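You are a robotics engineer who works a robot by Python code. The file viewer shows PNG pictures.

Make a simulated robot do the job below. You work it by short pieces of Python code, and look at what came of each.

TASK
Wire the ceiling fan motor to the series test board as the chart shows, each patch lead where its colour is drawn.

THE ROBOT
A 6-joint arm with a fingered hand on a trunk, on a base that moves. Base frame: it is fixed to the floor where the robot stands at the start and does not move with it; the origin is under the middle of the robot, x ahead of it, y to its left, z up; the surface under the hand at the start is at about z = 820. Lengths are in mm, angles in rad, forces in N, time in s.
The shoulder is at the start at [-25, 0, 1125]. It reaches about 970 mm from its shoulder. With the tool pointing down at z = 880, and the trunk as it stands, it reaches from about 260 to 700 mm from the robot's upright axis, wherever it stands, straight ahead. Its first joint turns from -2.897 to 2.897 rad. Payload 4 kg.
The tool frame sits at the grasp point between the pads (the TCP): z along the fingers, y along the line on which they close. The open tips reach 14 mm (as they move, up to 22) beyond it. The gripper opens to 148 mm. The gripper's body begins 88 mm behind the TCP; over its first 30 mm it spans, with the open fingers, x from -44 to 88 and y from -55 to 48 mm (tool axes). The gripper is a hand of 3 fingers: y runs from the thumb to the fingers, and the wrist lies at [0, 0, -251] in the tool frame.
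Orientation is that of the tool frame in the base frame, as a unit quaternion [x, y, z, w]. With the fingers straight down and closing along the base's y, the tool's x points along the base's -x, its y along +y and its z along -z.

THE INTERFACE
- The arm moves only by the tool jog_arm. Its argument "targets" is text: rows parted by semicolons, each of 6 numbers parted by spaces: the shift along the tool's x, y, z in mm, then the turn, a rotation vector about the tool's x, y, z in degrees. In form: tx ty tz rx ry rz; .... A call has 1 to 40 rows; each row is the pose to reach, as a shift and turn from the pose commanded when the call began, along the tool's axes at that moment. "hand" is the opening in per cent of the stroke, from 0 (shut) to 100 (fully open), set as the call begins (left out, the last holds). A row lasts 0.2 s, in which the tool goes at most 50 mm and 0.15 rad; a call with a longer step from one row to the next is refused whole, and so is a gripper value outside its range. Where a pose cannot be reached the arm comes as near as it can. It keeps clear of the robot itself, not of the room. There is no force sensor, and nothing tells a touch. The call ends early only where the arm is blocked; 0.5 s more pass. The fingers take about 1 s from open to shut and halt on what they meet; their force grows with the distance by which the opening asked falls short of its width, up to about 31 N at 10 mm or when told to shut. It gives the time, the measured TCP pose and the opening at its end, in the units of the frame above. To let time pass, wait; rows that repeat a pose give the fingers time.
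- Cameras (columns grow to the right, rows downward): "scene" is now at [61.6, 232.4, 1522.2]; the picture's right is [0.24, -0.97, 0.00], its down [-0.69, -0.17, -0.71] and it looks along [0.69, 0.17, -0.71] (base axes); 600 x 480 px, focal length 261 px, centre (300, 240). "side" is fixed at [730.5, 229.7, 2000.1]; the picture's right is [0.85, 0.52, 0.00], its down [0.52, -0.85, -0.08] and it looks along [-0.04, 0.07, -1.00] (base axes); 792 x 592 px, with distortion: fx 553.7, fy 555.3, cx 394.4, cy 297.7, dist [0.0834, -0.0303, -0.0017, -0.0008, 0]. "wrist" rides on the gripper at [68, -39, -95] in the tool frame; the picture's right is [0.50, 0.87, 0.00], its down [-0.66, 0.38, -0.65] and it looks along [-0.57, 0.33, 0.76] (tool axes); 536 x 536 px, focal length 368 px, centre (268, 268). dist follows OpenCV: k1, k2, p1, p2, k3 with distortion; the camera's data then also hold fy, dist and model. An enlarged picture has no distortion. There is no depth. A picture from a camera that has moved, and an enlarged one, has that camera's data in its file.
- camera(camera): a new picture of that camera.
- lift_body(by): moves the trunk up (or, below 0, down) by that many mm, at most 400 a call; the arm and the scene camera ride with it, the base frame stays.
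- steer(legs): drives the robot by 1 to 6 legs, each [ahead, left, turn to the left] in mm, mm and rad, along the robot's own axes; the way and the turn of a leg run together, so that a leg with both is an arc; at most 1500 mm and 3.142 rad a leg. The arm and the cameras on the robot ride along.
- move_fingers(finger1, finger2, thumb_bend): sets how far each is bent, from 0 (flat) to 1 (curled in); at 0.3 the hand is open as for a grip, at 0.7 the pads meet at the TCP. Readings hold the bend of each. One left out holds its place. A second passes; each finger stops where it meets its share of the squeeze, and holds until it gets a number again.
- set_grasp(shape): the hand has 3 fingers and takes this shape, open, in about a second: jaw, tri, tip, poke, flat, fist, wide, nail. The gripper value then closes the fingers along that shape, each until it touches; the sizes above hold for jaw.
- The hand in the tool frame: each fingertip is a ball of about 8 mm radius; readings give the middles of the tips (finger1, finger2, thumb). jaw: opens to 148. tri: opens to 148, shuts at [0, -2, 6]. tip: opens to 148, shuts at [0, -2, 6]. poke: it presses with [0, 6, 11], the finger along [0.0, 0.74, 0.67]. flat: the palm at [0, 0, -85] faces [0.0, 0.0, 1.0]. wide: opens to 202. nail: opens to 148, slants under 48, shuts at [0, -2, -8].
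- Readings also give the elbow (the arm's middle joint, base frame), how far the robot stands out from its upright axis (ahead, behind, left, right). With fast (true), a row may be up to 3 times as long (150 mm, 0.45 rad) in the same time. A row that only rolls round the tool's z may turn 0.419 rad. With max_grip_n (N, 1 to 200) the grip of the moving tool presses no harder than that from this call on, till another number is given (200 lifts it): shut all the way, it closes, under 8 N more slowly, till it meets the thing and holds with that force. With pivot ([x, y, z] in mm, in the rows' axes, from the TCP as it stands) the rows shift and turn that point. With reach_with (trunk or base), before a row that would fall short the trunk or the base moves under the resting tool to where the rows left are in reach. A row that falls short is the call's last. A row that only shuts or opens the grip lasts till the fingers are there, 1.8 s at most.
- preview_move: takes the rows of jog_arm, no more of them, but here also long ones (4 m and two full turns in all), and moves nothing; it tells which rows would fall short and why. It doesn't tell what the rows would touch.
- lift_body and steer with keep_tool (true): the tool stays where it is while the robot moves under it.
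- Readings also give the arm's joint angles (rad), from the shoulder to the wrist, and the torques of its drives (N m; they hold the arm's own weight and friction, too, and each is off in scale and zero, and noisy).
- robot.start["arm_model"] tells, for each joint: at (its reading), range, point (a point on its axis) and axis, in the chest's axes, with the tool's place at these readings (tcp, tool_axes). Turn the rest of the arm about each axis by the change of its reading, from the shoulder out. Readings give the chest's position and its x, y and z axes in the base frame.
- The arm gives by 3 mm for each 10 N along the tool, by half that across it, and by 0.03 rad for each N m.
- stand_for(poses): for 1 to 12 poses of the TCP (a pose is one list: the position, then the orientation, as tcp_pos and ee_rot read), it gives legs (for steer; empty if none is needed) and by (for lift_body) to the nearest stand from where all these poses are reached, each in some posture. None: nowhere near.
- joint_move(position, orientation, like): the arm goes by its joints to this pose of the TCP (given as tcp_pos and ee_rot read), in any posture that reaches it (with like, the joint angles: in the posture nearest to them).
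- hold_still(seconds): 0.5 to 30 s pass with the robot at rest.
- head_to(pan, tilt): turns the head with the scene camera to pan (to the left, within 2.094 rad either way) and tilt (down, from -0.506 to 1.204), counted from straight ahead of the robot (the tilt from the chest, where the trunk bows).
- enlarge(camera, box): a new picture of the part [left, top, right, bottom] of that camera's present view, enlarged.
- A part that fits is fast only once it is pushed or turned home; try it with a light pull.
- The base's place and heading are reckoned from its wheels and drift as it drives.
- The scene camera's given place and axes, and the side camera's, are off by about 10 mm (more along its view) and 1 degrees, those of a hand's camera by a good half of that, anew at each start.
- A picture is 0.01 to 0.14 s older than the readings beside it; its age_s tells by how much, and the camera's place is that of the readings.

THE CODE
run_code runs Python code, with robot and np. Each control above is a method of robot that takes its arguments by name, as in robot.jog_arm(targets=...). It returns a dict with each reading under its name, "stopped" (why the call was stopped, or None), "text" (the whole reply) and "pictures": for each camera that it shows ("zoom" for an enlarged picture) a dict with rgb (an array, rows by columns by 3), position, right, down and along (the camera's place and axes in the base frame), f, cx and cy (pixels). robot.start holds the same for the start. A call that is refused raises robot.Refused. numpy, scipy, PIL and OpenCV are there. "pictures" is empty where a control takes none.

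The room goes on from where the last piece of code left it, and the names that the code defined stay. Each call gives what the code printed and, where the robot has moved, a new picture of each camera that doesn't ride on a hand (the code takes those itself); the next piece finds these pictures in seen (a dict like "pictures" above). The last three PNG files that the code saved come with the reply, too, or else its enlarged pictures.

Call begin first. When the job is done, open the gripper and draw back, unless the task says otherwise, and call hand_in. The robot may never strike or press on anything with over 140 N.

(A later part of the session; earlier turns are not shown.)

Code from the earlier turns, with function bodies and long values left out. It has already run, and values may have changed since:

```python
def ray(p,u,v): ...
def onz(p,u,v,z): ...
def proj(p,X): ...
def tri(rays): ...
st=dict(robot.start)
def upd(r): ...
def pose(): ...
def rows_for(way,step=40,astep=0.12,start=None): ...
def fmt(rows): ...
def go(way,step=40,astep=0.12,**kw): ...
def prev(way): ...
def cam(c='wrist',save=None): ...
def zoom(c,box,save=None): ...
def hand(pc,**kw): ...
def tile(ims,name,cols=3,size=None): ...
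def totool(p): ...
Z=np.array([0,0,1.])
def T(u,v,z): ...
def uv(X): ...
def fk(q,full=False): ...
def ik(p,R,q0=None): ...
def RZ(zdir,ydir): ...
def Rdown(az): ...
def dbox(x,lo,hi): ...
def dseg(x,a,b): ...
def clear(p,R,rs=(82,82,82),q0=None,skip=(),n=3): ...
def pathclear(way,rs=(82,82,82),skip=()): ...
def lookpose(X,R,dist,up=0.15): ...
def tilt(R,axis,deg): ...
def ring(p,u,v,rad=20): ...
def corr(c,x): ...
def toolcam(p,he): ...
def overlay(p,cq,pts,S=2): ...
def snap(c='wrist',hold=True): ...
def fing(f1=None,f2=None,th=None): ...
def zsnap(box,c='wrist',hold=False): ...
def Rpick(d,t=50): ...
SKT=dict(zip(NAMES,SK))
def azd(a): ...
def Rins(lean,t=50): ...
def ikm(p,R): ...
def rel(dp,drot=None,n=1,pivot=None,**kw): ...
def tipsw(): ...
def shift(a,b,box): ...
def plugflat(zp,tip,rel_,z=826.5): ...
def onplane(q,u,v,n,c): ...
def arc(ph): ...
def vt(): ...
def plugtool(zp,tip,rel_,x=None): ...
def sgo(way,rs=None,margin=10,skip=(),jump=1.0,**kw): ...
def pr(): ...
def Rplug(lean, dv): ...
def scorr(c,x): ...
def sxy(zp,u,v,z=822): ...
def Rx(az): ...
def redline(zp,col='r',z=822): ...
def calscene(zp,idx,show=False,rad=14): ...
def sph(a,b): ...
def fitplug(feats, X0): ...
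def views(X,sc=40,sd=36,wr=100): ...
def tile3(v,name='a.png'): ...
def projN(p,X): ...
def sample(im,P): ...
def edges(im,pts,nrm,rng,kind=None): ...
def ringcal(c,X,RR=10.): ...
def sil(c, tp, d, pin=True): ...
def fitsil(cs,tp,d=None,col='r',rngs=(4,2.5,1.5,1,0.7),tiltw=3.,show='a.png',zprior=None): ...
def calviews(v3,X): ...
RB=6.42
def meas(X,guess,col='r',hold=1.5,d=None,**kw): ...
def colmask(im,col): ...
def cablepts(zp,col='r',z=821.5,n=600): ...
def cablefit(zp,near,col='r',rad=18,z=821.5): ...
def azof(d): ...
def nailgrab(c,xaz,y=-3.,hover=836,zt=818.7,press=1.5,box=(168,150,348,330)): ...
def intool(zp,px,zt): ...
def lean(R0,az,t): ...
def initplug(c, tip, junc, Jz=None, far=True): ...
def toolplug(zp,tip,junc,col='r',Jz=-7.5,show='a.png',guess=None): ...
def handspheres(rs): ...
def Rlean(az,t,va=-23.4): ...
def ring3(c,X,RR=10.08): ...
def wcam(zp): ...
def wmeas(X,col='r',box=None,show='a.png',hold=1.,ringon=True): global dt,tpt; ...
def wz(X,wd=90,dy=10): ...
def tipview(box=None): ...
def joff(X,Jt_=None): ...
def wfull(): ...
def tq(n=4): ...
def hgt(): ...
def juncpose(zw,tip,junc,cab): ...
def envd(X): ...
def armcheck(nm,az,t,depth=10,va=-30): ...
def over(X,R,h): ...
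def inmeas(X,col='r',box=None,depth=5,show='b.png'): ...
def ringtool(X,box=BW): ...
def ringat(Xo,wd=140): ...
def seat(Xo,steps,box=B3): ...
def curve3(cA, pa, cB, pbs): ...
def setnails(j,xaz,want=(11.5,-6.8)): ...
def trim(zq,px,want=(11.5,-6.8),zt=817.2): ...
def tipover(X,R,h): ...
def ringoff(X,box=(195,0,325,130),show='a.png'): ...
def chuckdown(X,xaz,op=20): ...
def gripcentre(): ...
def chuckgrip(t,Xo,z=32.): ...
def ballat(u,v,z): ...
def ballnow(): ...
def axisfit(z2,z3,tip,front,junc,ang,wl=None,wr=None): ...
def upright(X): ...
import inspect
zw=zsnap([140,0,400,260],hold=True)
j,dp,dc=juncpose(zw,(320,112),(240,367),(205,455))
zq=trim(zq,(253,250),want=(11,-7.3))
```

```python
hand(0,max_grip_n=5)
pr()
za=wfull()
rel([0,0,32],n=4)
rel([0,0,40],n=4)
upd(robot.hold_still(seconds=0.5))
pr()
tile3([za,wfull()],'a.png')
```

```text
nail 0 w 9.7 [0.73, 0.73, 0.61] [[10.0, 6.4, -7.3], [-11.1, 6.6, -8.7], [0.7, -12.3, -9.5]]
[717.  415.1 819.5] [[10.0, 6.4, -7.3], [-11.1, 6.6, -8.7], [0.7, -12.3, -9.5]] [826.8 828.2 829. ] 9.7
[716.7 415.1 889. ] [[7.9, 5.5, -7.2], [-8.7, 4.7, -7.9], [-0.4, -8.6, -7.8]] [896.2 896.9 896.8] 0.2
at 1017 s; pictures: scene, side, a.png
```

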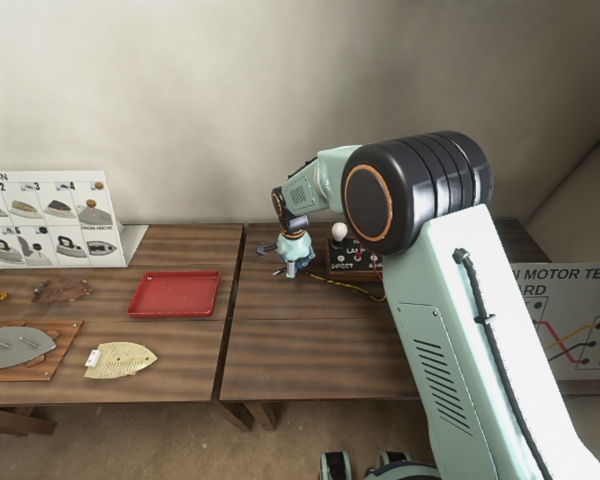

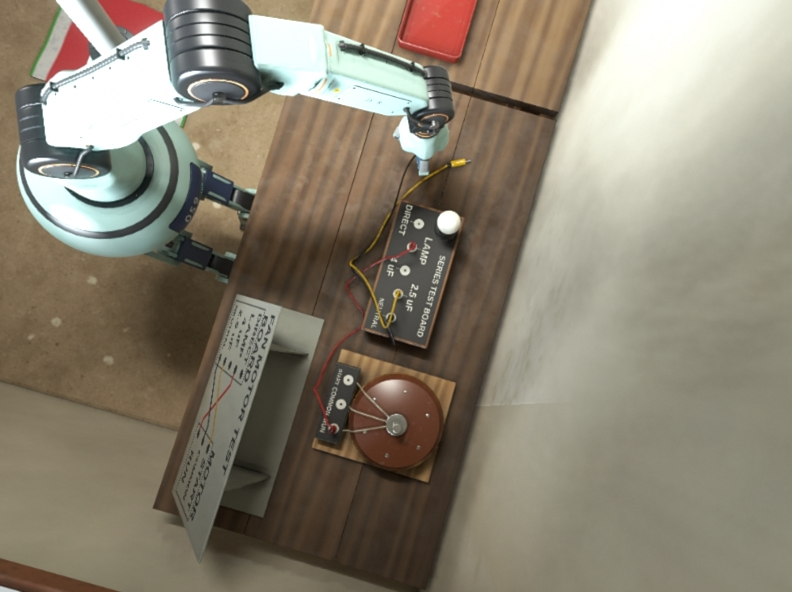

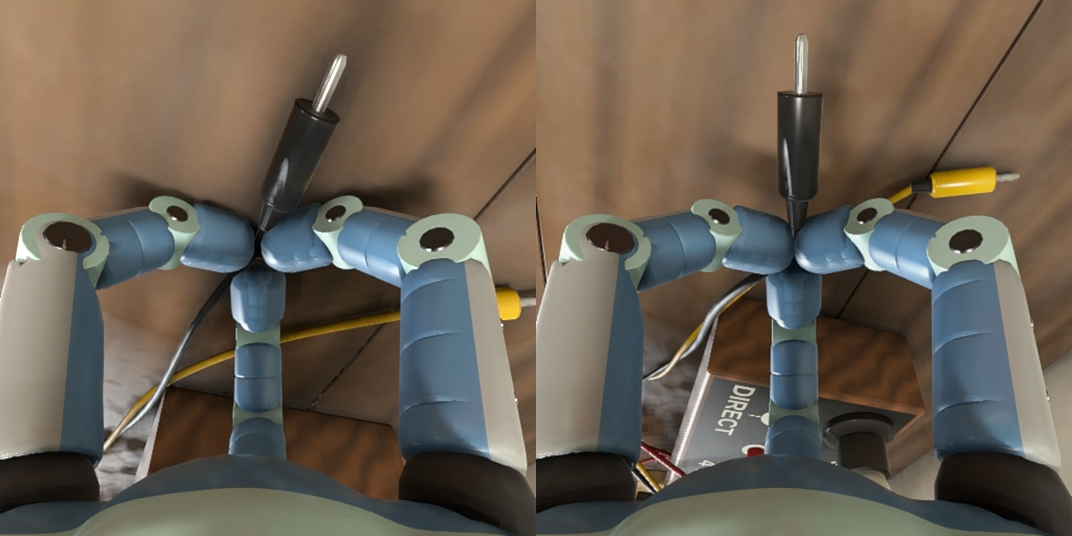

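```python
r=sgo([(T(680,370,940),Rx(75)),(T(650,290,980),Rx(70))],step=20)
upd(robot.hold_still(seconds=0.5))
pr()
z1=zsnap([230,130,530,430],'side')
tile3([z1,wfull()],'a.png')
```

```text
check ((68.6, 'dj', 'board'), np.float64(0.0), np.float64(0.2), [-0.23, 0.33, 0.0, 1.88, -0.04, 0.8, 0.6])
at [553.6 448.6 980.4] err [-0.   1.2  0.4] ang 0.004 w 0.5 q [-0.23, 0.328, 0.0, 1.881, -0.049, 0.803, 0.609]
[650.5 291.4 980.1] [[7.9, 5.5, -7.2], [-8.7, 4.7, -7.9], [-0.4, -8.6, -7.8]] [987.3 988.1 987.9] 0.5
at 1020 s; pictures: scene, side, a.png
```

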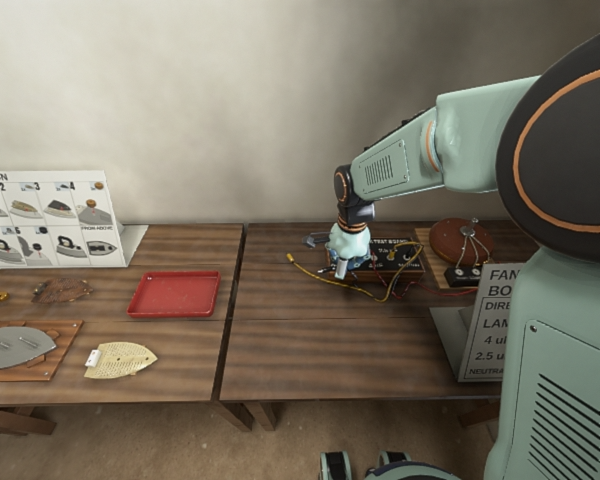

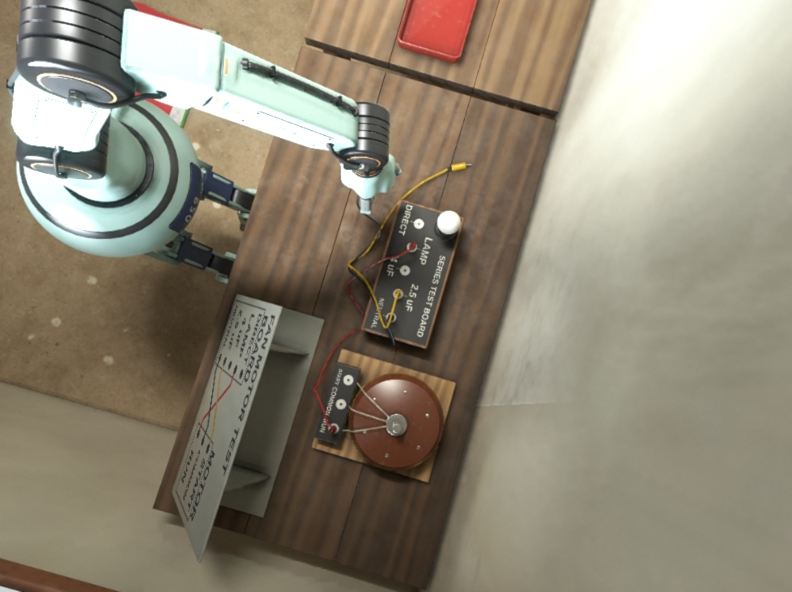

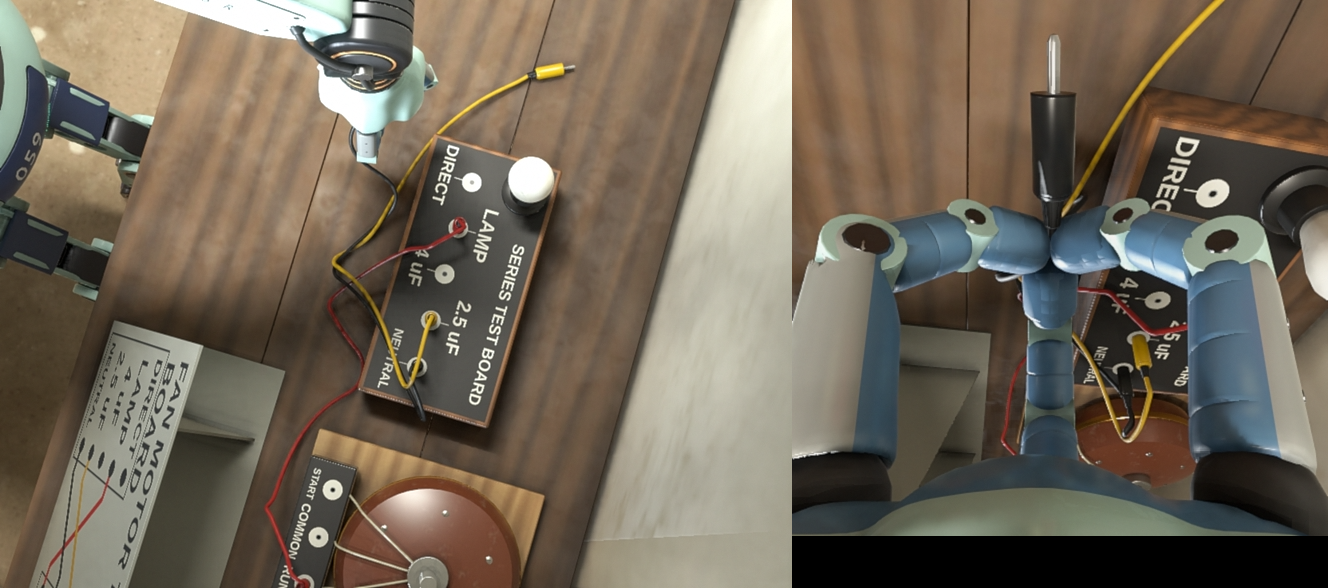

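```python
LA=88
RL=Rlean(LA,52,-34)
r=sgo([(T(690,200,1015),Rlean(LA,15,-28)),(T(705,130,1025),Rlean(LA,30,-30))],step=20)
upd(robot.hold_still(seconds=0.5))
pr()
z1=zsnap([230,130,530,430],'side')
z2=zsnap([280,150,520,342],'scene')
tile3([z1,wfull()],'a.png'); tile3([z2],'b.png')
```

```text
check ((87.6, 'dj', 'plugLAMP'), np.float64(0.0), np.float64(0.28), [-0.13, 0.43, 0.0, 1.67, -0.61, 1.09, 1.02])
at [ 648.8  305.  1024.4] err [ 0.9 -1.9 -0.6] ang 0.009 w 0.4 q [-0.127, 0.424, 0.0, 1.67, -0.6, 1.091, 1.014]
[ 705.5  129.  1024.9] [[7.9, 5.5, -7.2], [-8.7, 4.7, -7.9], [0.7, -7.8, -7.8]] [1029.1 1036.7 1029.4] 0.4
at 1023 s; pictures: scene, side, a.png, b.png
```

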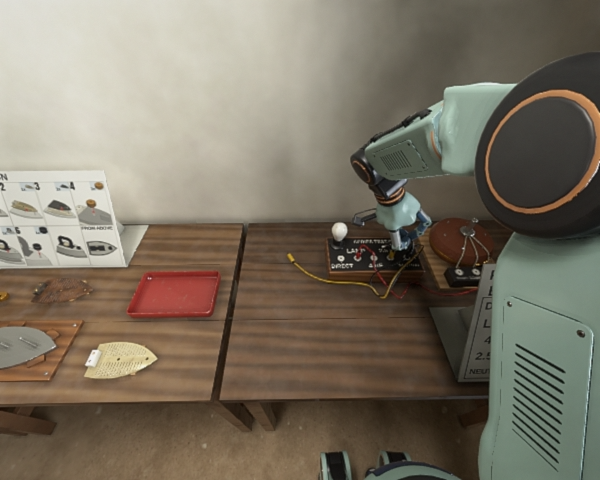

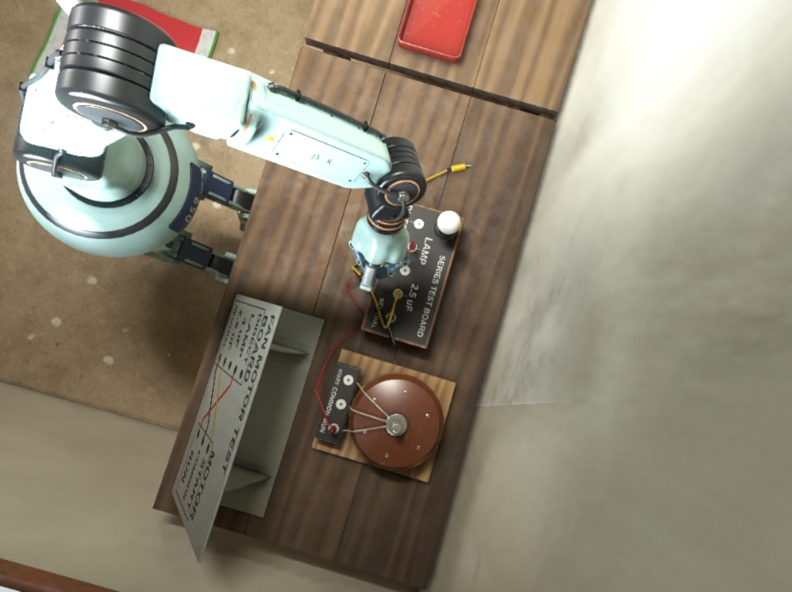

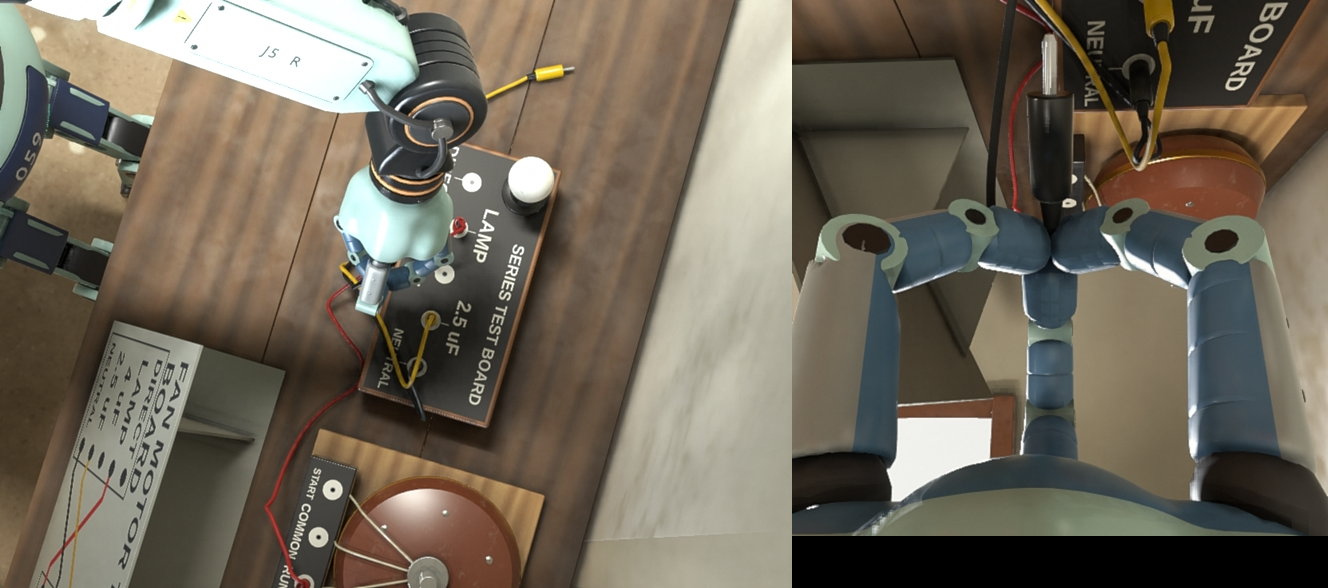

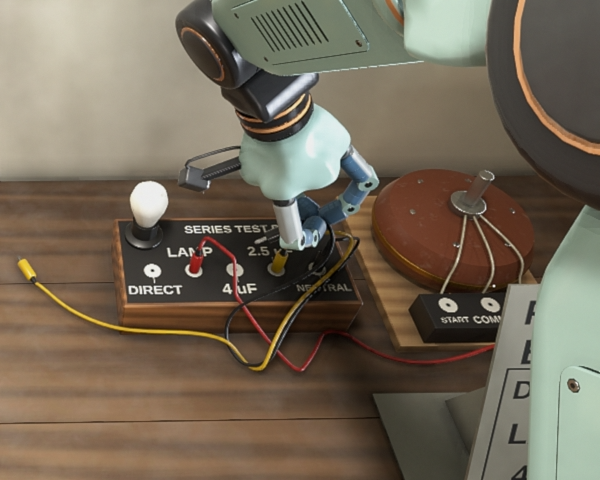

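```python
for t,va in [(52,-32),(56,-32),(60,-32)]:
    print(t,va); armcheck('COMMON',88,t,va=va)
r=sgo([(T(710,50,1025),Rlean(LA,42,-32)),(T(712,-30,1015),Rlean(LA,50,-32))],step=20)
upd(robot.hold_still(seconds=0.5))
pr()
z1=zsnap([230,130,530,430],'side')
z2=zsnap([280,150,520,342],'scene')
tile3([z1,wfull()],'a.png'); tile3([z2],'b.png')
```

```text
52 -32
COMMON 88 52 [0.23, 0.76, 0.0, 1.63, -1.26, 0.92, 1.34] [(2.9, 'dj', 'wire'), (2.9, 'kn', 'wire'), (5.5, 'mid', 'wire'), (5.7, 'kn', 'motor'), (6.4, 'mid', 'motor')]
56 -32
COMMON 88 56 [0.21, 0.78, 0.0, 1.63, -1.32, 0.97, 1.41] [(1.5, 'kn', 'wire'), (2.9, 'dj', 'wire'), (4.0, 'kn', 'motor'), (5.2, 'mid', 'wire'), (5.5, 'mid', 'motor')]
60 -32
COMMON 88 60 [0.19, 0.81, 0.0, 1.63, -1.38, 1.03, 1.47] [(0.2, 'kn', 'wire'), (2.2, 'kn', 'motor'), (2.8, 'dj', 'wire'), (4.5, 'mid', 'motor'), (4.8, 'mid', 'wire')]
check ((71.5, 'cam', 'plug2.5uF'), np.float64(0.0), np.float64(0.24), [0.05, 0.54, 0.0, 1.69, -1.04, 1.08, 1.21])
at [ 695.4  154.1 1015.1] err [-0.4  0.1  0.1] ang 0.005 w 0.4 q [0.051, 0.538, 0.0, 1.691, -1.044, 1.08, 1.203]
[ 711.8  -29.4 1014.6] [[7.9, 5.5, -7.2], [-8.7, 4.7, -7.9], [0.7, -7.8, -7.8]] [1016.3 1027.2 1016. ] 0.4
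at 1027 s; pictures: scene, side, a.png, b.png
```

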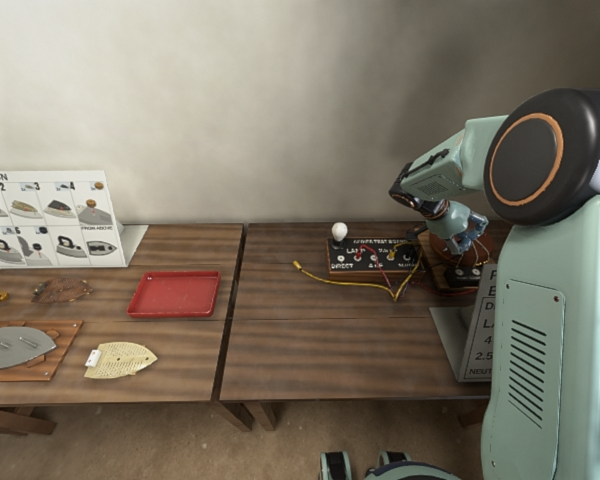

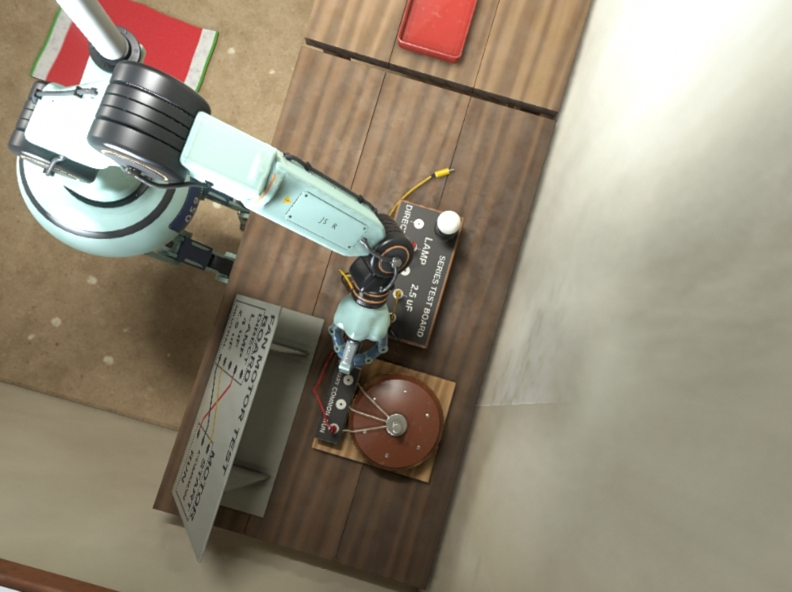

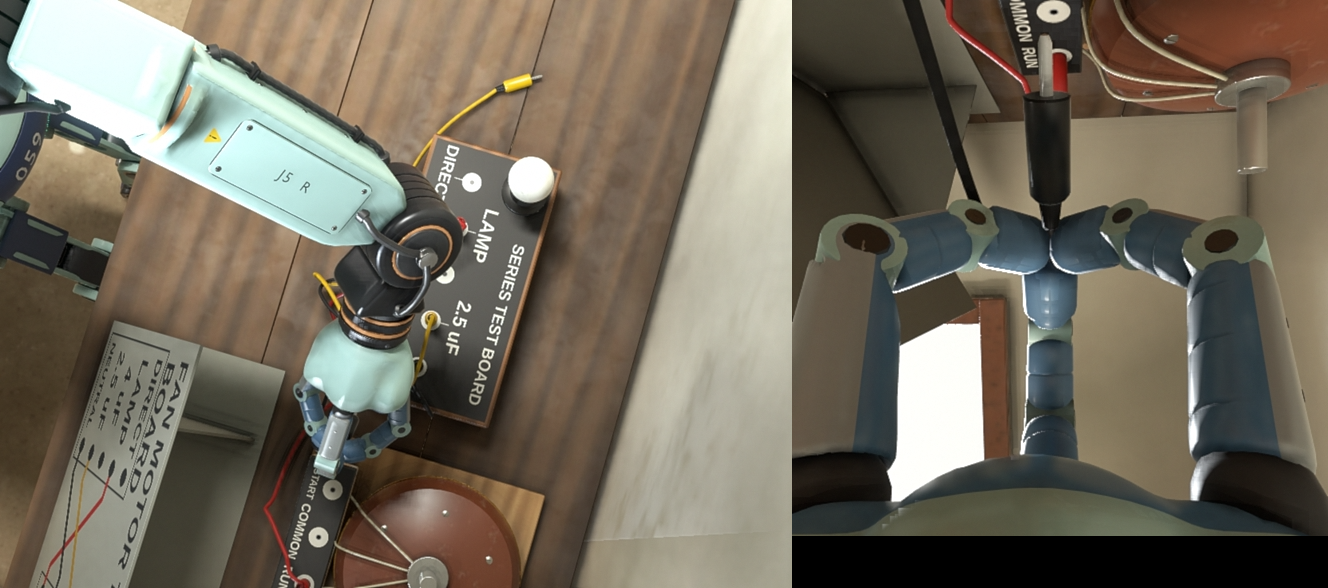

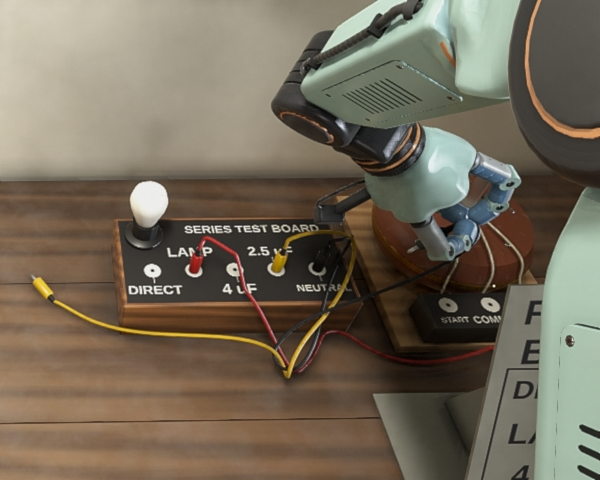

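```python
r=sgo([(T(712,-100,1012),Rlean(LA,50,-34))],step=15)
upd(robot.hold_still(seconds=0.5))
w1=wfull()
z2=zsnap([280,150,520,342],'scene')
tile3([z2,w1],'a.png')
pr()
```

```text
check ((73.0, 'cam', 'plugNEUTRAL'), np.float64(0.0), np.float64(0.13), [0.18, 0.56, 0.0, 1.66, -1.09, 0.99, 1.17])
at [ 715.    85.2 1011. ] err [ 1.2 -1.2 -1. ] ang 0.003 w 0.4 q [0.185, 0.564, 0.0, 1.655, -1.086, 0.991, 1.169]
[ 713.  -101.  1011.2] [[7.9, 5.5, -7.2], [-8.7, 4.7, -7.9], [0.7, -7.8, -7.8]] [1013.2 1023.8 1012.5] 0.4
at 1029 s; pictures: scene, side, a.png
```

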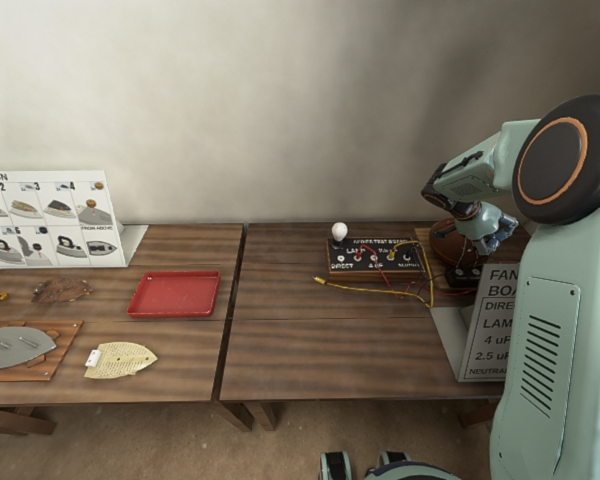

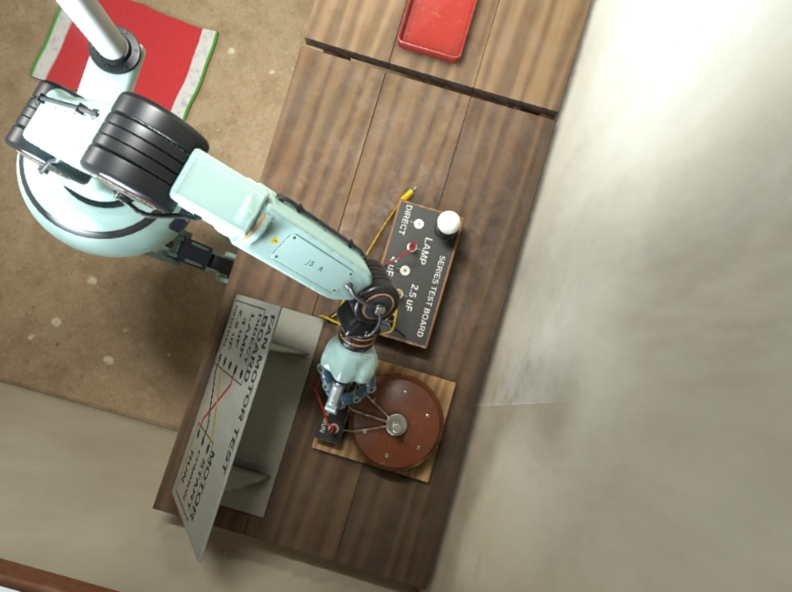

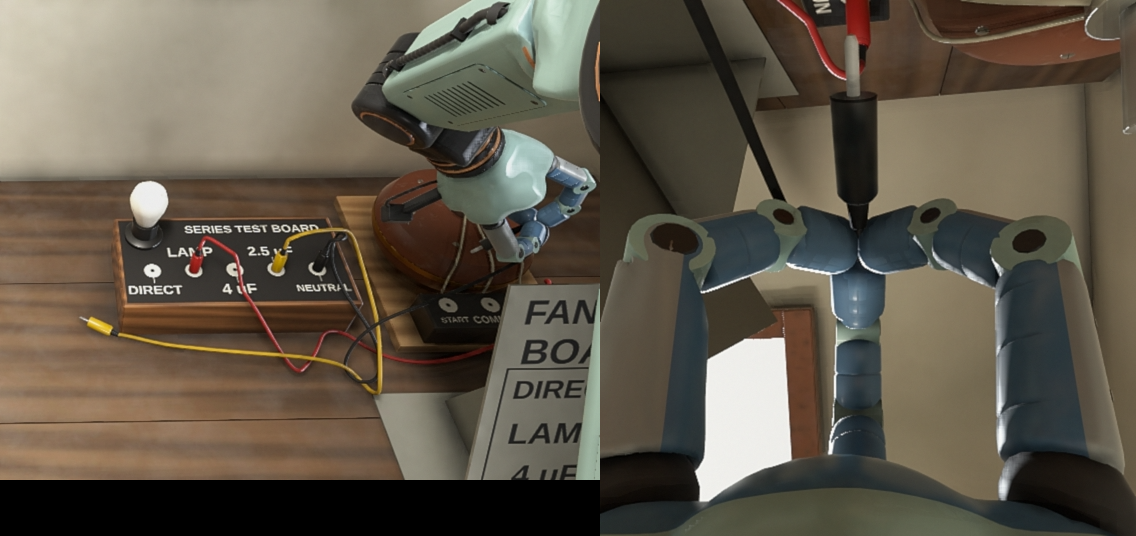

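```python
r=sgo([(T(712,-150,1015),Rlean(LA,50,-36))],step=12)
upd(robot.hold_still(seconds=0.5))
zs=zsnap([280,150,520,342],'scene')
RL=Rlean(LA,53,-38)
r=sgo([(T(712,-135,985),RL)],step=12)
upd(robot.hold_still(seconds=1.0))
z2=zsnap([215,20,305,110]); z3=zsnap([215,160,305,250])
tile3([z2,z3],'a.png')
tile3([zs,wfull()],'b.png')
pr()
```

```text
check ((67.0, 'kn', 'motor'), np.float64(0.0), np.float64(0.09), [0.27, 0.58, 0.0, 1.61, -1.1, 0.94, 1.14])
at [ 726.2   38.9 1016.4] err [-0.4  0.8  1.4] ang 0.006 w 0.4 q [0.272, 0.581, 0.0, 1.609, -1.101, 0.944, 1.143]
check ((54.4, 'kn', 'motor'), np.float64(0.0), np.float64(0.18), [0.23, 0.64, 0.0, 1.64, -1.19, 0.97, 1.32])
at [723.5  51.8 984.3] err [ 0.7 -0.8 -0.7] ang 0.005 w 0.0 q [0.23, 0.639, 0.0, 1.639, -1.189, 0.965, 1.314]
[ 712.3 -135.9  984.4] [[7.9, 5.5, -7.2], [-8.7, 4.7, -7.9], [0.7, -7.8, -7.8]] [986.5 996.9 984.9] 0.0
at 1034 s; pictures: scene, side, a.png, b.png
```

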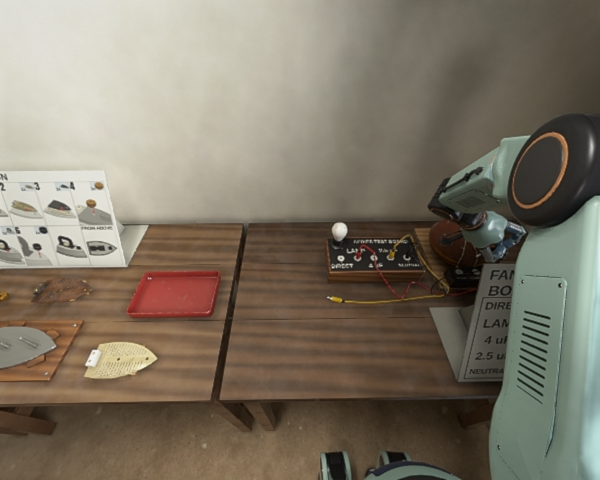

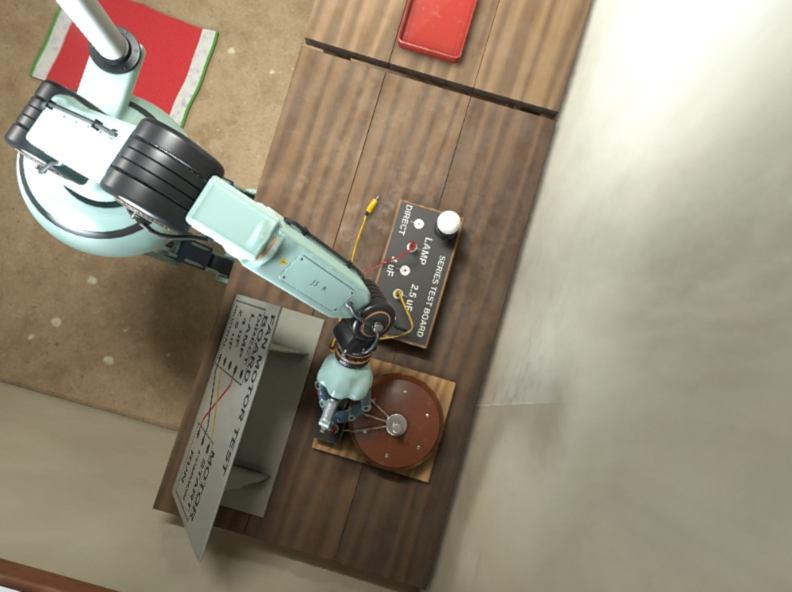

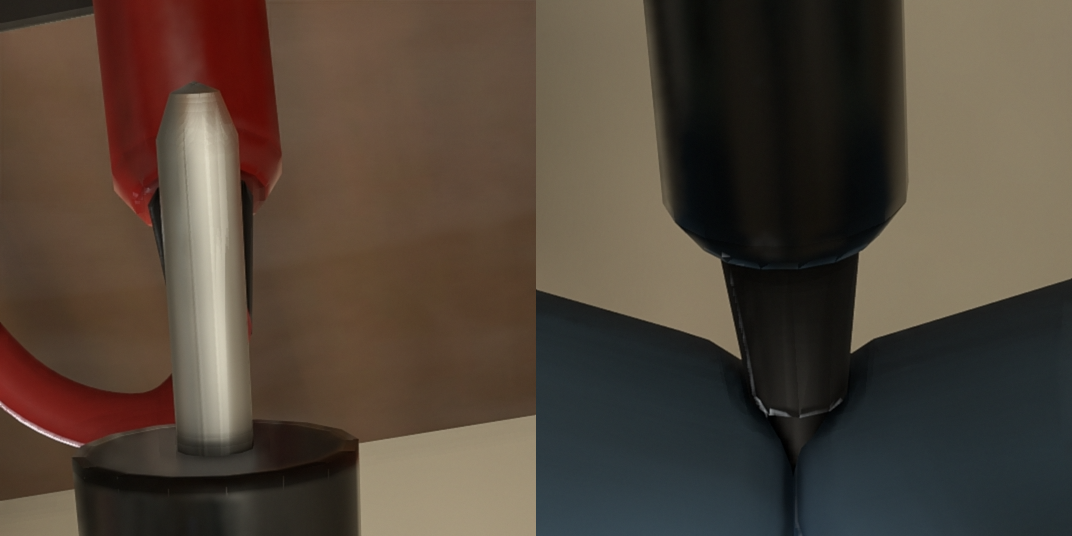

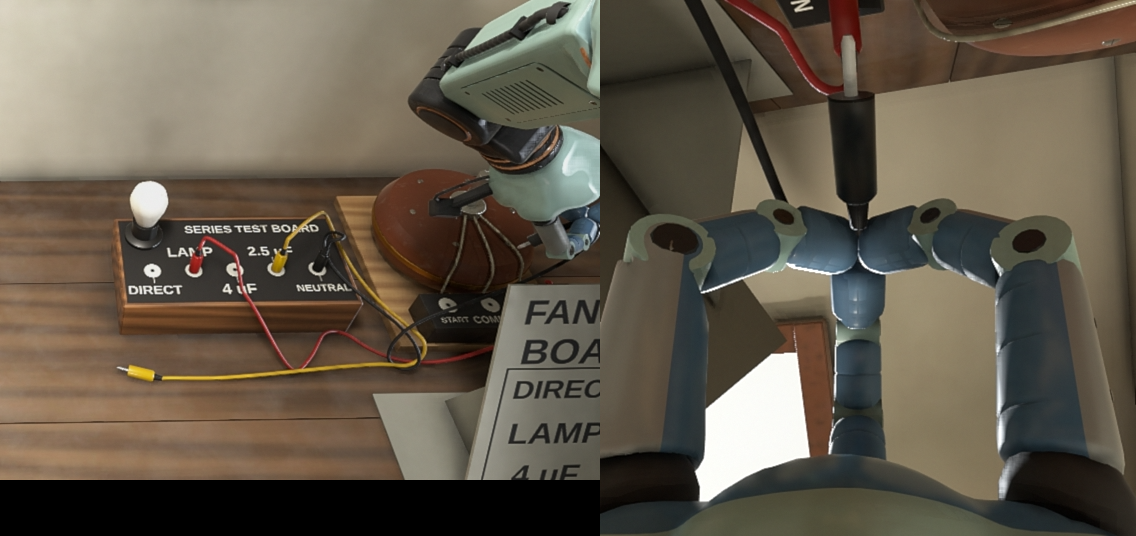

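```python
import dis
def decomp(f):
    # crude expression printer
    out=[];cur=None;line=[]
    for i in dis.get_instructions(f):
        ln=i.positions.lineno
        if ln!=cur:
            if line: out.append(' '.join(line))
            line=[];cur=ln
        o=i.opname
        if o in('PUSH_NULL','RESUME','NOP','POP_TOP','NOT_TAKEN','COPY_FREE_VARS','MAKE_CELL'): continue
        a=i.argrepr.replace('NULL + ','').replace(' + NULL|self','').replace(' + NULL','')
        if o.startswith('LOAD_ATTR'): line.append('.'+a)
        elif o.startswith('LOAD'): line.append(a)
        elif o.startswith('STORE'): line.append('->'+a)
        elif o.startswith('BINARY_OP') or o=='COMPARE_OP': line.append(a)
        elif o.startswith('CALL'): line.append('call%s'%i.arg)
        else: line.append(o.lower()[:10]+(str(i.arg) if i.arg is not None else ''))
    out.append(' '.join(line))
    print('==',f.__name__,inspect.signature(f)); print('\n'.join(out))
for n in ['axisfit','upright','joff','ringoff','tipover']: decomp(globals()[n])
```

```text
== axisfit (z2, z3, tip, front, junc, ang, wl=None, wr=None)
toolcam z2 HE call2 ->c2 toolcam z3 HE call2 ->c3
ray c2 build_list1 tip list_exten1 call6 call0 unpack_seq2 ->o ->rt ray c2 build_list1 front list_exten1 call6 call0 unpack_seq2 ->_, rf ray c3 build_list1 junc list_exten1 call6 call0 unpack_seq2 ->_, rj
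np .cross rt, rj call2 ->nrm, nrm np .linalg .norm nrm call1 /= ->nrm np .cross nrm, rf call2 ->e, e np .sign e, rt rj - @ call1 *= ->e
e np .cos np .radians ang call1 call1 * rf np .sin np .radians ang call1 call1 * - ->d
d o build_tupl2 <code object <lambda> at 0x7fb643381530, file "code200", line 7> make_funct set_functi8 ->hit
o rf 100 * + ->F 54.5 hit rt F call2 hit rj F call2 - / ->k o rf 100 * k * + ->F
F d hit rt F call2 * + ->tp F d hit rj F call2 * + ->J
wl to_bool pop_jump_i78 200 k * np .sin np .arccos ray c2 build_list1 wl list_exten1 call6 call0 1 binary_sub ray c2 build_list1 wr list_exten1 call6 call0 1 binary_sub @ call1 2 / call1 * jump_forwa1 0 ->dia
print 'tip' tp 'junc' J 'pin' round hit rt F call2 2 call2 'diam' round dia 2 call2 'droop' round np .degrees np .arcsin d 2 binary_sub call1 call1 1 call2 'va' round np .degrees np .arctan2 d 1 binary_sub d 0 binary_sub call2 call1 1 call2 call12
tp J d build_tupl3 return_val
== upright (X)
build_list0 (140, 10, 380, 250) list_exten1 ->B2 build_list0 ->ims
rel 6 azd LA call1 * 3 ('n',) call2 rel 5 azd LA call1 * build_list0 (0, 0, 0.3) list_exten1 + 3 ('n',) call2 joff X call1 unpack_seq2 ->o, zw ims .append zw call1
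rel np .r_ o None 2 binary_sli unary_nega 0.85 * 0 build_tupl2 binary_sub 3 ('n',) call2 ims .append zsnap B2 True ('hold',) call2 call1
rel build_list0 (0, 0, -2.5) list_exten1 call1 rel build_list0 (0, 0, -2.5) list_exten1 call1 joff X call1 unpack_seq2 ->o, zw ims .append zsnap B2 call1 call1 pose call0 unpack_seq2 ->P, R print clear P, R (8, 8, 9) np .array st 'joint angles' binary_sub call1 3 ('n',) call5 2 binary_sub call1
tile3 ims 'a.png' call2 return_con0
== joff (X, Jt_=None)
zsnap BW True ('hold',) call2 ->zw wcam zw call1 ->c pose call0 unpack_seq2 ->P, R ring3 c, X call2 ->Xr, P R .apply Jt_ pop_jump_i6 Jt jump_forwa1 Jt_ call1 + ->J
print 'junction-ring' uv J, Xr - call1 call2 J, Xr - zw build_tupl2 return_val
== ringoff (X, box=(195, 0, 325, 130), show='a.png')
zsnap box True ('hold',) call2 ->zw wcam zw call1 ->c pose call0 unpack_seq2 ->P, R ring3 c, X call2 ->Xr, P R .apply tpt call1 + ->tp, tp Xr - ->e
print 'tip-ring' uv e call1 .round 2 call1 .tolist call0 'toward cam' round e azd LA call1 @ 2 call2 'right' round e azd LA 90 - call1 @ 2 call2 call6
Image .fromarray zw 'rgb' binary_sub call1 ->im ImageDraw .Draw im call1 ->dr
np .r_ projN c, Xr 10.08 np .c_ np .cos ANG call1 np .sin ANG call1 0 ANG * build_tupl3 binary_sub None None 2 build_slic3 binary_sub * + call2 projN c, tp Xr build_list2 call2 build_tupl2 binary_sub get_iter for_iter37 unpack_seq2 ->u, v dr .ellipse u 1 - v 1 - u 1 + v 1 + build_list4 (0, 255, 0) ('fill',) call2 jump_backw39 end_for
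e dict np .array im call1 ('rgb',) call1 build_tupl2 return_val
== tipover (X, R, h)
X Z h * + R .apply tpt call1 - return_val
at 1034 s; pictures: none, as the robot has not moved
```

```python
for ang in (8,10,11.5,13):
    tpt,Jt,dt=axisfit(z2,z3,(194,84),(216,448),(262,407),ang,(74,458),(359,441))
print(RB)
```

```text
tip [ 56.4 -34.4   2. ] junc [10.9 -5.5 -5.8] pin 14.04 diam 13.02 droop 8.3 va -32.4
tip [ 56.7 -34.5   0.1] junc [10.9 -5.5 -5.9] pin 13.86 diam 12.83 droop 6.3 va -32.3
tip [ 56.9 -34.6  -1.5] junc [11.  -5.6 -6. ] pin 13.72 diam 12.69 droop 4.8 va -32.3
tip [ 57.2 -34.6  -3.2] junc [11.2 -5.6 -6.3] pin 13.59 diam 12.53 droop 3.3 va -32.2
6.42
at 1034 s; pictures: none, as the robot has not moved
```

```python
tpt,Jt,dt=axisfit(z2,z3,(194,84),(216,448),(262,407),10,(74,458),(359,441))
X=SKT['COMMON']
q0=np.array(st['joint angles'])
for la in (88,94,100):
  for t in (53,58,63):
    for va in (-38,-44):
        R=Rlean(la,t,va); d=R.apply(dt)
        p1=tipover(X,R,-2.5)
        p2=X+Z*(54-8)-R.apply(Jt)
        c1=clear(p1,R,(82,82,82),q0,n=2); c2=clear(p2,R,(82,82,82),q0,n=2)
        print(la,t,va,'tilt',round(np.degrees(np.arccos(-d[2])),1),'az',round(azof(d)),c1,c2)
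```

```text
tip [ 56.7 -34.5   0.1] junc [10.9 -5.5 -5.9] pin 13.86 diam 12.83 droop 6.3 va -32.3
88 53 -38 tilt 31.2 az 77 (array([ 0.3,  0.8,  0. ,  1.6, -1.3,  0.9,  1.4]), np.float64(1.4155696579934537e-11), [(-10.8, 'kn', 'motor'), (-6.3, 'kn', 'wire')]) (array([ 0.2,  0.8,  0. ,  1.6, -1.3,  0.9,  1.5]), np.float64(3.4545929571060697e-12), [(-8.5, 'kn', 'motor'), (-1.7, 'mid', 'motor')])
88 53 -44 tilt 32.5 az 66 (array([ 0.3,  0.8,  0. ,  1.7, -1.3,  0.9,  1.6]), np.float64(7.644223790414269e-11), [(-11.2, 'kn', 'wire'), (-6.9, 'mid', 'motor')]) (array([ 0.2,  0.8,  0. ,  1.6, -1.3,  0.9,  1.6]), np.float64(9.012733864487586e-12), [(-8.3, 'mid', 'motor'), (-4.5, 'mid', 'wire')])
88 58 -38 tilt 26.3 az 75 (array([ 0.2,  0.8,  0. ,  1.6, -1.4,  1. ,  1.5]), np.float64(1.0446306792974144e-10), [(-10.0, 'kn', 'motor'), (-2.9, 'kn', 'wire')]) (array([ 0.2,  0.8,  0. ,  1.6, -1.3,  1. ,  1.5]), np.float64(2.688417988746053e-10), [(-10.5, 'kn', 'motor'), (0.5, 'mid', 'motor')])
88 58 -44 tilt 27.9 az 63 (array([ 0.2,  0.8,  0. ,  1.7, -1.4,  1. ,  1.7]), np.float64(3.187171636877332e-10), [(-8.7, 'kn', 'wire'), (-7.2, 'mid', 'motor')]) (array([ 0.2,  0.8,  0. ,  1.6, -1.4,  1. ,  1.6]), np.float64(1.7205045797151165e-10), [(-6.6, 'mid', 'motor'), (-4.8, 'kn', 'motor')])
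88 63 -38 tilt 21.4 az 72 (array([ 0.2,  0.8,  0. ,  1.6, -1.4,  1.1,  1.6]), np.float64(1.9849646860932355e-15), [(-9.0, 'kn', 'motor'), (-3.5, 'kn', 'wire')]) (array([ 0.2,  0.8,  0. ,  1.6, -1.4,  1.1,  1.6]), np.float64(9.61362315829285e-15), [(-7.4, 'kn', 'motor'), (2.7, 'mid', 'motor')])
88 63 -44 tilt 23.5 az 58 (array([ 0.2,  0.8,  0. ,  1.7, -1.5,  1.1,  1.7]), np.float64(1.1426808791391284e-15), [(-7.2, 'mid', 'motor'), (-5.7, 'kn', 'motor')]) (array([ 0.2,  0.8,  0. ,  1.6, -1.4,  1.1,  1.7]), np.float64(2.4381317536794505e-15), [(-7.4, 'kn', 'motor'), (-4.8, 'mid', 'motor')])
94 53 -38 tilt 31.2 az 83 (array([ 0.3,  0.7,  0. ,  1.7, -1.4,  0.8,  1.5]), np.float64(5.423864335645667e-10), [(-10.9, 'kn', 'motor'), (-4.7, 'kn', 'wire')]) (array([ 0.2,  0.7,  0. ,  1.7, -1.4,  0.9,  1.5]), np.float64(1.9217440553910705e-10), [(-7.3, 'kn', 'motor'), (-2.8, 'mid', 'motor')])
94 53 -44 tilt 32.5 az 72 (array([ 0.3,  0.7,  0. ,  1.7, -1.4,  0.8,  1.6]), np.float64(7.632548237399832e-16), [(-6.6, 'mid', 'motor'), (-5.5, 'kn', 'wire')]) (array([ 0.2,  0.7,  0. ,  1.7, -1.4,  0.9,  1.6]), np.float64(1.1424185794115792e-09), [(-8.7, 'mid', 'motor'), (-2.7, 'tip', 'motor')])
94 58 -38 tilt 26.3 az 81 (array([ 0.3,  0.8,  0. ,  1.7, -1.5,  0.9,  1.6]), np.float64(1.1615878576711182e-09), [(-10.5, 'kn', 'motor'), (-6.5, 'kn', 'wire')]) (array([ 0.2,  0.8,  0. ,  1.7, -1.5,  0.9,  1.6]), np.float64(4.253718566312159e-10), [(-10.4, 'kn', 'motor'), (-0.5, 'mid', 'motor')])
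94 58 -44 tilt 27.9 az 69 (array([ 0.3,  0.7,  0. ,  1.7, -1.5,  0.9,  1.7]), np.float64(4.191580751320517e-09), [(-7.1, 'mid', 'motor'), (-4.7, 'kn', 'motor')]) (array([ 0.2,  0.8,  0. ,  1.7, -1.5,  0.9,  1.7]), np.float64(1.378055197407706e-09), [(-7.5, 'mid', 'motor'), (-3.7, 'kn', 'motor')])
94 63 -38 tilt 21.4 az 78 (array([ 0.2,  0.8,  0. ,  1.7, -1.6,  1. ,  1.7]), np.float64(9.373620733271009e-16), [(-9.6, 'kn', 'motor'), (-6.5, 'kn', 'wire')]) (array([ 0.2,  0.8,  0. ,  1.7, -1.5,  1. ,  1.7]), np.float64(3.711760265616045e-15), [(-8.6, 'kn', 'motor'), (1.7, 'mid', 'motor')])
94 63 -44 tilt 23.5 az 64 (array([ 0.2,  0.8,  0. ,  1.8, -1.6,  1. ,  1.8]), np.float64(7.635992191549774e-15), [(-7.9, 'kn', 'wire'), (-7.3, 'mid', 'motor')]) (array([ 0.2,  0.8,  0. ,  1.7, -1.5,  1. ,  1.8]), np.float64(1.0898489744193399e-14), [(-6.3, 'kn', 'motor'), (-5.8, 'mid', 'motor')])
100 53 -38 tilt 31.2 az 89 (array([ 0.3,  0.7,  0. ,  1.8, -1.6,  0.8,  1.5]), np.float64(2.468073370576656e-13), [(-10.3, 'kn', 'motor'), (-8.6, 'kn', 'wire')]) (array([ 0.2,  0.7,  0. ,  1.8, -1.5,  0.8,  1.6]), np.float64(3.543673853809625e-14), [(-6.1, 'kn', 'motor'), (-4.0, 'mid', 'motor')])
100 53 -44 tilt 32.5 az 78 (array([ 0.3,  0.7,  0. ,  1.8, -1.6,  0.8,  1.7]), np.float64(2.07369895957432e-13), [(-6.7, 'mid', 'motor'), (-6.2, 'kn', 'wire')]) (array([ 0.2,  0.7,  0. ,  1.8, -1.5,  0.8,  1.7]), np.float64(1.4133486190477984e-14), [(-7.6, 'mid', 'motor'), (-3.3, 'tip', 'motor')])
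100 58 -38 tilt 26.3 az 87 (array([ 0.3,  0.7,  0. ,  1.8, -1.6,  0.8,  1.6]), np.float64(4.3703383824508733e-13), [(-10.8, 'kn', 'motor'), (-7.3, 'kn', 'wire')]) (array([ 0.2,  0.7,  0. ,  1.8, -1.6,  0.9,  1.7]), np.float64(4.186922620476655e-14), [(-9.0, 'kn', 'motor'), (-1.7, 'mid', 'motor')])
100 58 -44 tilt 27.9 az 75 (array([ 0.3,  0.7,  0. ,  1.8, -1.7,  0.8,  1.8]), np.float64(1.7440085199104005e-13), [(-9.5, 'kn', 'wire'), (-7.3, 'mid', 'motor')]) (array([ 0.2,  0.7,  0. ,  1.8, -1.6,  0.9,  1.8]), np.float64(8.687069311645317e-15), [(-8.6, 'mid', 'motor'), (-2.5, 'kn', 'motor')])
100 63 -38 tilt 21.4 az 84 (array([ 0.2,  0.8,  0. ,  1.8, -1.7,  0.9,  1.7]), np.float64(9.912535517733333e-13), [(-10.4, 'kn', 'motor'), (-4.7, 'kn', 'wire')]) (array([ 0.2,  0.8,  0. ,  1.8, -1.7,  1. ,  1.7]), np.float64(2.725188638346105e-13), [(-9.9, 'kn', 'motor'), (0.6, 'mid', 'motor')])
100 63 -44 tilt 23.5 az 70 (array([ 0.2,  0.7,  0. ,  1.8, -1.7,  0.9,  1.9]), np.float64(8.821240819716451e-13), [(-11.1, 'kn', 'wire'), (-7.7, 'mid', 'motor')]) (array([ 0.2,  0.8,  0. ,  1.8, -1.7,  1. ,  1.8]), np.float64(2.8565186518496013e-13), [(-6.9, 'mid', 'motor'), (-5.1, 'kn', 'motor')])
at 1034 s; pictures: none, as the robot has not moved
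```

```python
for la in (82,88,94):
  for t in (53,58,63):
    for va in (-32,-38,-44):
        R=Rlean(la,t,va); d=R.apply(dt)
        p1=tipover(X,R,-2.5)
        p2=X+Z*(54-8)-R.apply(Jt)
        c1=clear(p1,R,(8,8,9),q0,n=2); c2=clear(p2,R,(8,8,9),q0,n=2)
        print(la,t,va,'tilt',round(np.degrees(np.arccos(-d[2])),1),'az',round(azof(d)),c1[2],c2[2])
```

```text
82 53 -32 tilt 30.7 az 83 [(-0.6, 'kn', 'wire'), (5.5, 'kn', 'motor')] [(4.7, 'kn', 'wire'), (4.9, 'mid', 'wire')]
82 53 -38 tilt 31.2 az 71 [(4.7, 'kn', 'wire'), (7.1, 'tip', 'plugRUN')] [(5.8, 'mid', 'wire'), (7.0, 'dj', 'wire')]
82 53 -44 tilt 32.5 az 60 [(7.7, 'dj', 'plugRUN'), (9.5, 'kn', 'wire')] [(7.2, 'mid', 'wire'), (9.0, 'dj', 'wire')]
82 58 -32 tilt 25.7 az 83 [(-2.6, 'kn', 'wire'), (5.0, 'kn', 'motor')] [(2.8, 'kn', 'wire'), (4.3, 'mid', 'wire')]
82 58 -38 tilt 26.3 az 69 [(2.8, 'kn', 'wire'), (9.8, 'kn', 'motor')] [(5.2, 'mid', 'wire'), (6.2, 'kn', 'wire')]
82 58 -44 tilt 27.9 az 57 [(7.8, 'kn', 'wire'), (12.4, 'dj', 'plugRUN')] [(6.7, 'mid', 'wire'), (8.9, 'dj', 'wire')]
82 63 -32 tilt 20.7 az 83 [(-2.9, 'kn', 'wire'), (4.2, 'kn', 'motor')] [(1.3, 'kn', 'wire'), (2.2, 'kn', 'motor')]
82 63 -38 tilt 21.4 az 66 [(2.0, 'kn', 'wire'), (9.1, 'mid', 'wire')] [(4.3, 'kn', 'wire'), (4.6, 'mid', 'wire')]
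82 63 -44 tilt 23.5 az 52 [(7.0, 'kn', 'wire'), (13.1, 'mid', 'wire')] [(6.1, 'mid', 'wire'), (7.9, 'kn', 'wire')]
88 53 -32 tilt 30.7 az 89 [(-2.2, 'kn', 'wire'), (5.3, 'kn', 'motor')] [(3.9, 'kn', 'wire'), (5.1, 'dj', 'wire')]
88 53 -38 tilt 31.2 az 77 [(3.1, 'kn', 'wire'), (6.2, 'tip', 'plugRUN')] [(6.7, 'dj', 'wire'), (7.0, 'kn', 'wire')]
88 53 -44 tilt 32.5 az 66 [(8.2, 'kn', 'wire'), (8.2, 'tip', 'plugRUN')] [(8.5, 'dj', 'wire'), (8.9, 'mid', 'wire')]
88 58 -32 tilt 25.7 az 89 [(-2.2, 'kn', 'wire'), (5.0, 'kn', 'motor')] [(2.0, 'kn', 'wire'), (5.0, 'dj', 'wire')]
88 58 -38 tilt 26.3 az 75 [(2.5, 'kn', 'wire'), (9.4, 'mid', 'wire')] [(5.0, 'kn', 'wire'), (6.6, 'dj', 'wire')]
88 58 -44 tilt 27.9 az 63 [(7.4, 'kn', 'wire'), (12.8, 'fore', 'chart')] [(8.5, 'dj', 'wire'), (8.5, 'kn', 'wire')]
88 63 -32 tilt 20.7 az 89 [(-0.5, 'kn', 'wire'), (3.0, 'mid', 'wire')] [(0.1, 'kn', 'wire'), (3.4, 'kn', 'motor')]
88 63 -38 tilt 21.4 az 72 [(3.2, 'kn', 'wire'), (7.7, 'mid', 'wire')] [(3.1, 'kn', 'wire'), (6.6, 'dj', 'wire')]
88 63 -44 tilt 23.5 az 58 [(7.6, 'kn', 'wire'), (12.0, 'mid', 'wire')] [(6.5, 'kn', 'wire'), (8.2, 'mid', 'wire')]
94 53 -32 tilt 30.7 az 95 [(-2.1, 'kn', 'wire'), (4.9, 'mid', 'wire')] [(4.2, 'kn', 'wire'), (5.4, 'dj', 'wire')]
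94 53 -38 tilt 31.2 az 83 [(2.5, 'kn', 'wire'), (5.7, 'tip', 'plugRUN')] [(6.8, 'dj', 'wire'), (7.1, 'kn', 'wire')]
94 53 -44 tilt 32.5 az 72 [(3.8, 'fore', 'chart'), (6.5, 'tip', 'plugRUN')] [(8.3, 'dj', 'wire'), (10.2, 'kn', 'wire')]
94 58 -32 tilt 25.7 az 95 [(-0.2, 'kn', 'wire'), (2.9, 'mid', 'wire')] [(2.1, 'kn', 'wire'), (5.4, 'dj', 'wire')]
94 58 -38 tilt 26.3 az 81 [(3.3, 'kn', 'wire'), (6.3, 'fore', 'chart')] [(5.1, 'kn', 'wire'), (6.8, 'dj', 'wire')]
94 58 -44 tilt 27.9 az 69 [(2.8, 'fore', 'chart'), (7.6, 'kn', 'wire')] [(8.3, 'kn', 'wire'), (8.4, 'dj', 'wire')]
94 63 -32 tilt 20.7 az 95 [(1.9, 'mid', 'wire'), (2.8, 'kn', 'wire')] [(0.1, 'kn', 'wire'), (4.7, 'kn', 'motor')]
94 63 -38 tilt 21.4 az 78 [(5.3, 'kn', 'wire'), (6.7, 'mid', 'wire')] [(3.1, 'kn', 'wire'), (6.8, 'dj', 'wire')]
94 63 -44 tilt 23.5 az 64 [(5.7, 'fore', 'chart'), (8.8, 'kn', 'wire')] [(6.4, 'kn', 'wire'), (8.5, 'dj', 'wire')]
at 1034 s; pictures: none, as the robot has not moved
```

```python
LA=85; RL=Rlean(LA,61,-42); d=RL.apply(dt)
print('tilt',round(np.degrees(np.arccos(-d[2])),1),'az',round(azof(d)))
for p in (tipover(X,RL,-2.5),X+Z*(54-8)-RL.apply(Jt)):
    print(uv(p),clear(p,RL,(8,8,9),q0,n=6)[2])
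r=sgo([(tipover(X,RL,50),RL),(tipover(X,RL,20),RL)],step=10,margin=5)
e,im=ringoff(X,box=(175,0,345,170))
z2=zsnap([215,20,305,110]); z3=zsnap([215,160,305,250])
tile3([im,z2,z3],'a.png')
zs=zsnap([360,180,540,324],'scene')
tile3([zs,wfull()],'b.png')
```

```text
tilt 24.5 az 61
[ 697.6 -152.3  923.7] [(5.6, 'kn', 'wire'), (11.8, 'mid', 'wire'), (12.5, 'kn', 'motor'), (15.3, 'mid', 'motor'), (16.2, 'tip', 'plugRUN'), (16.5, 'dj', 'plugRUN')]
[ 708.5 -132.5  922.6] [(6.6, 'kn', 'wire'), (6.8, 'mid', 'wire'), (8.0, 'dj', 'wire'), (9.1, 'kn', 'motor'), (10.9, 'mid', 'motor'), (13.3, 'dj', 'motor')]
check ((25.7, 'kn', 'wire'), np.float64(0.0), np.float64(0.24), [0.22, 0.77, 0.0, 1.64, -1.35, 1.06, 1.6])
at [713.7  31.7 946.4] err [ 0.3 -0.5  0.2] ang 0.003 w 0.0 q [0.223, 0.763, 0.0, 1.644, -1.354, 1.061, 1.611]
ring fail
tip-ring [-0.19, -0.49, 20.31] toward cam -0.5 right -0.15
at 1036 s; pictures: scene, side, a.png, b.png
```

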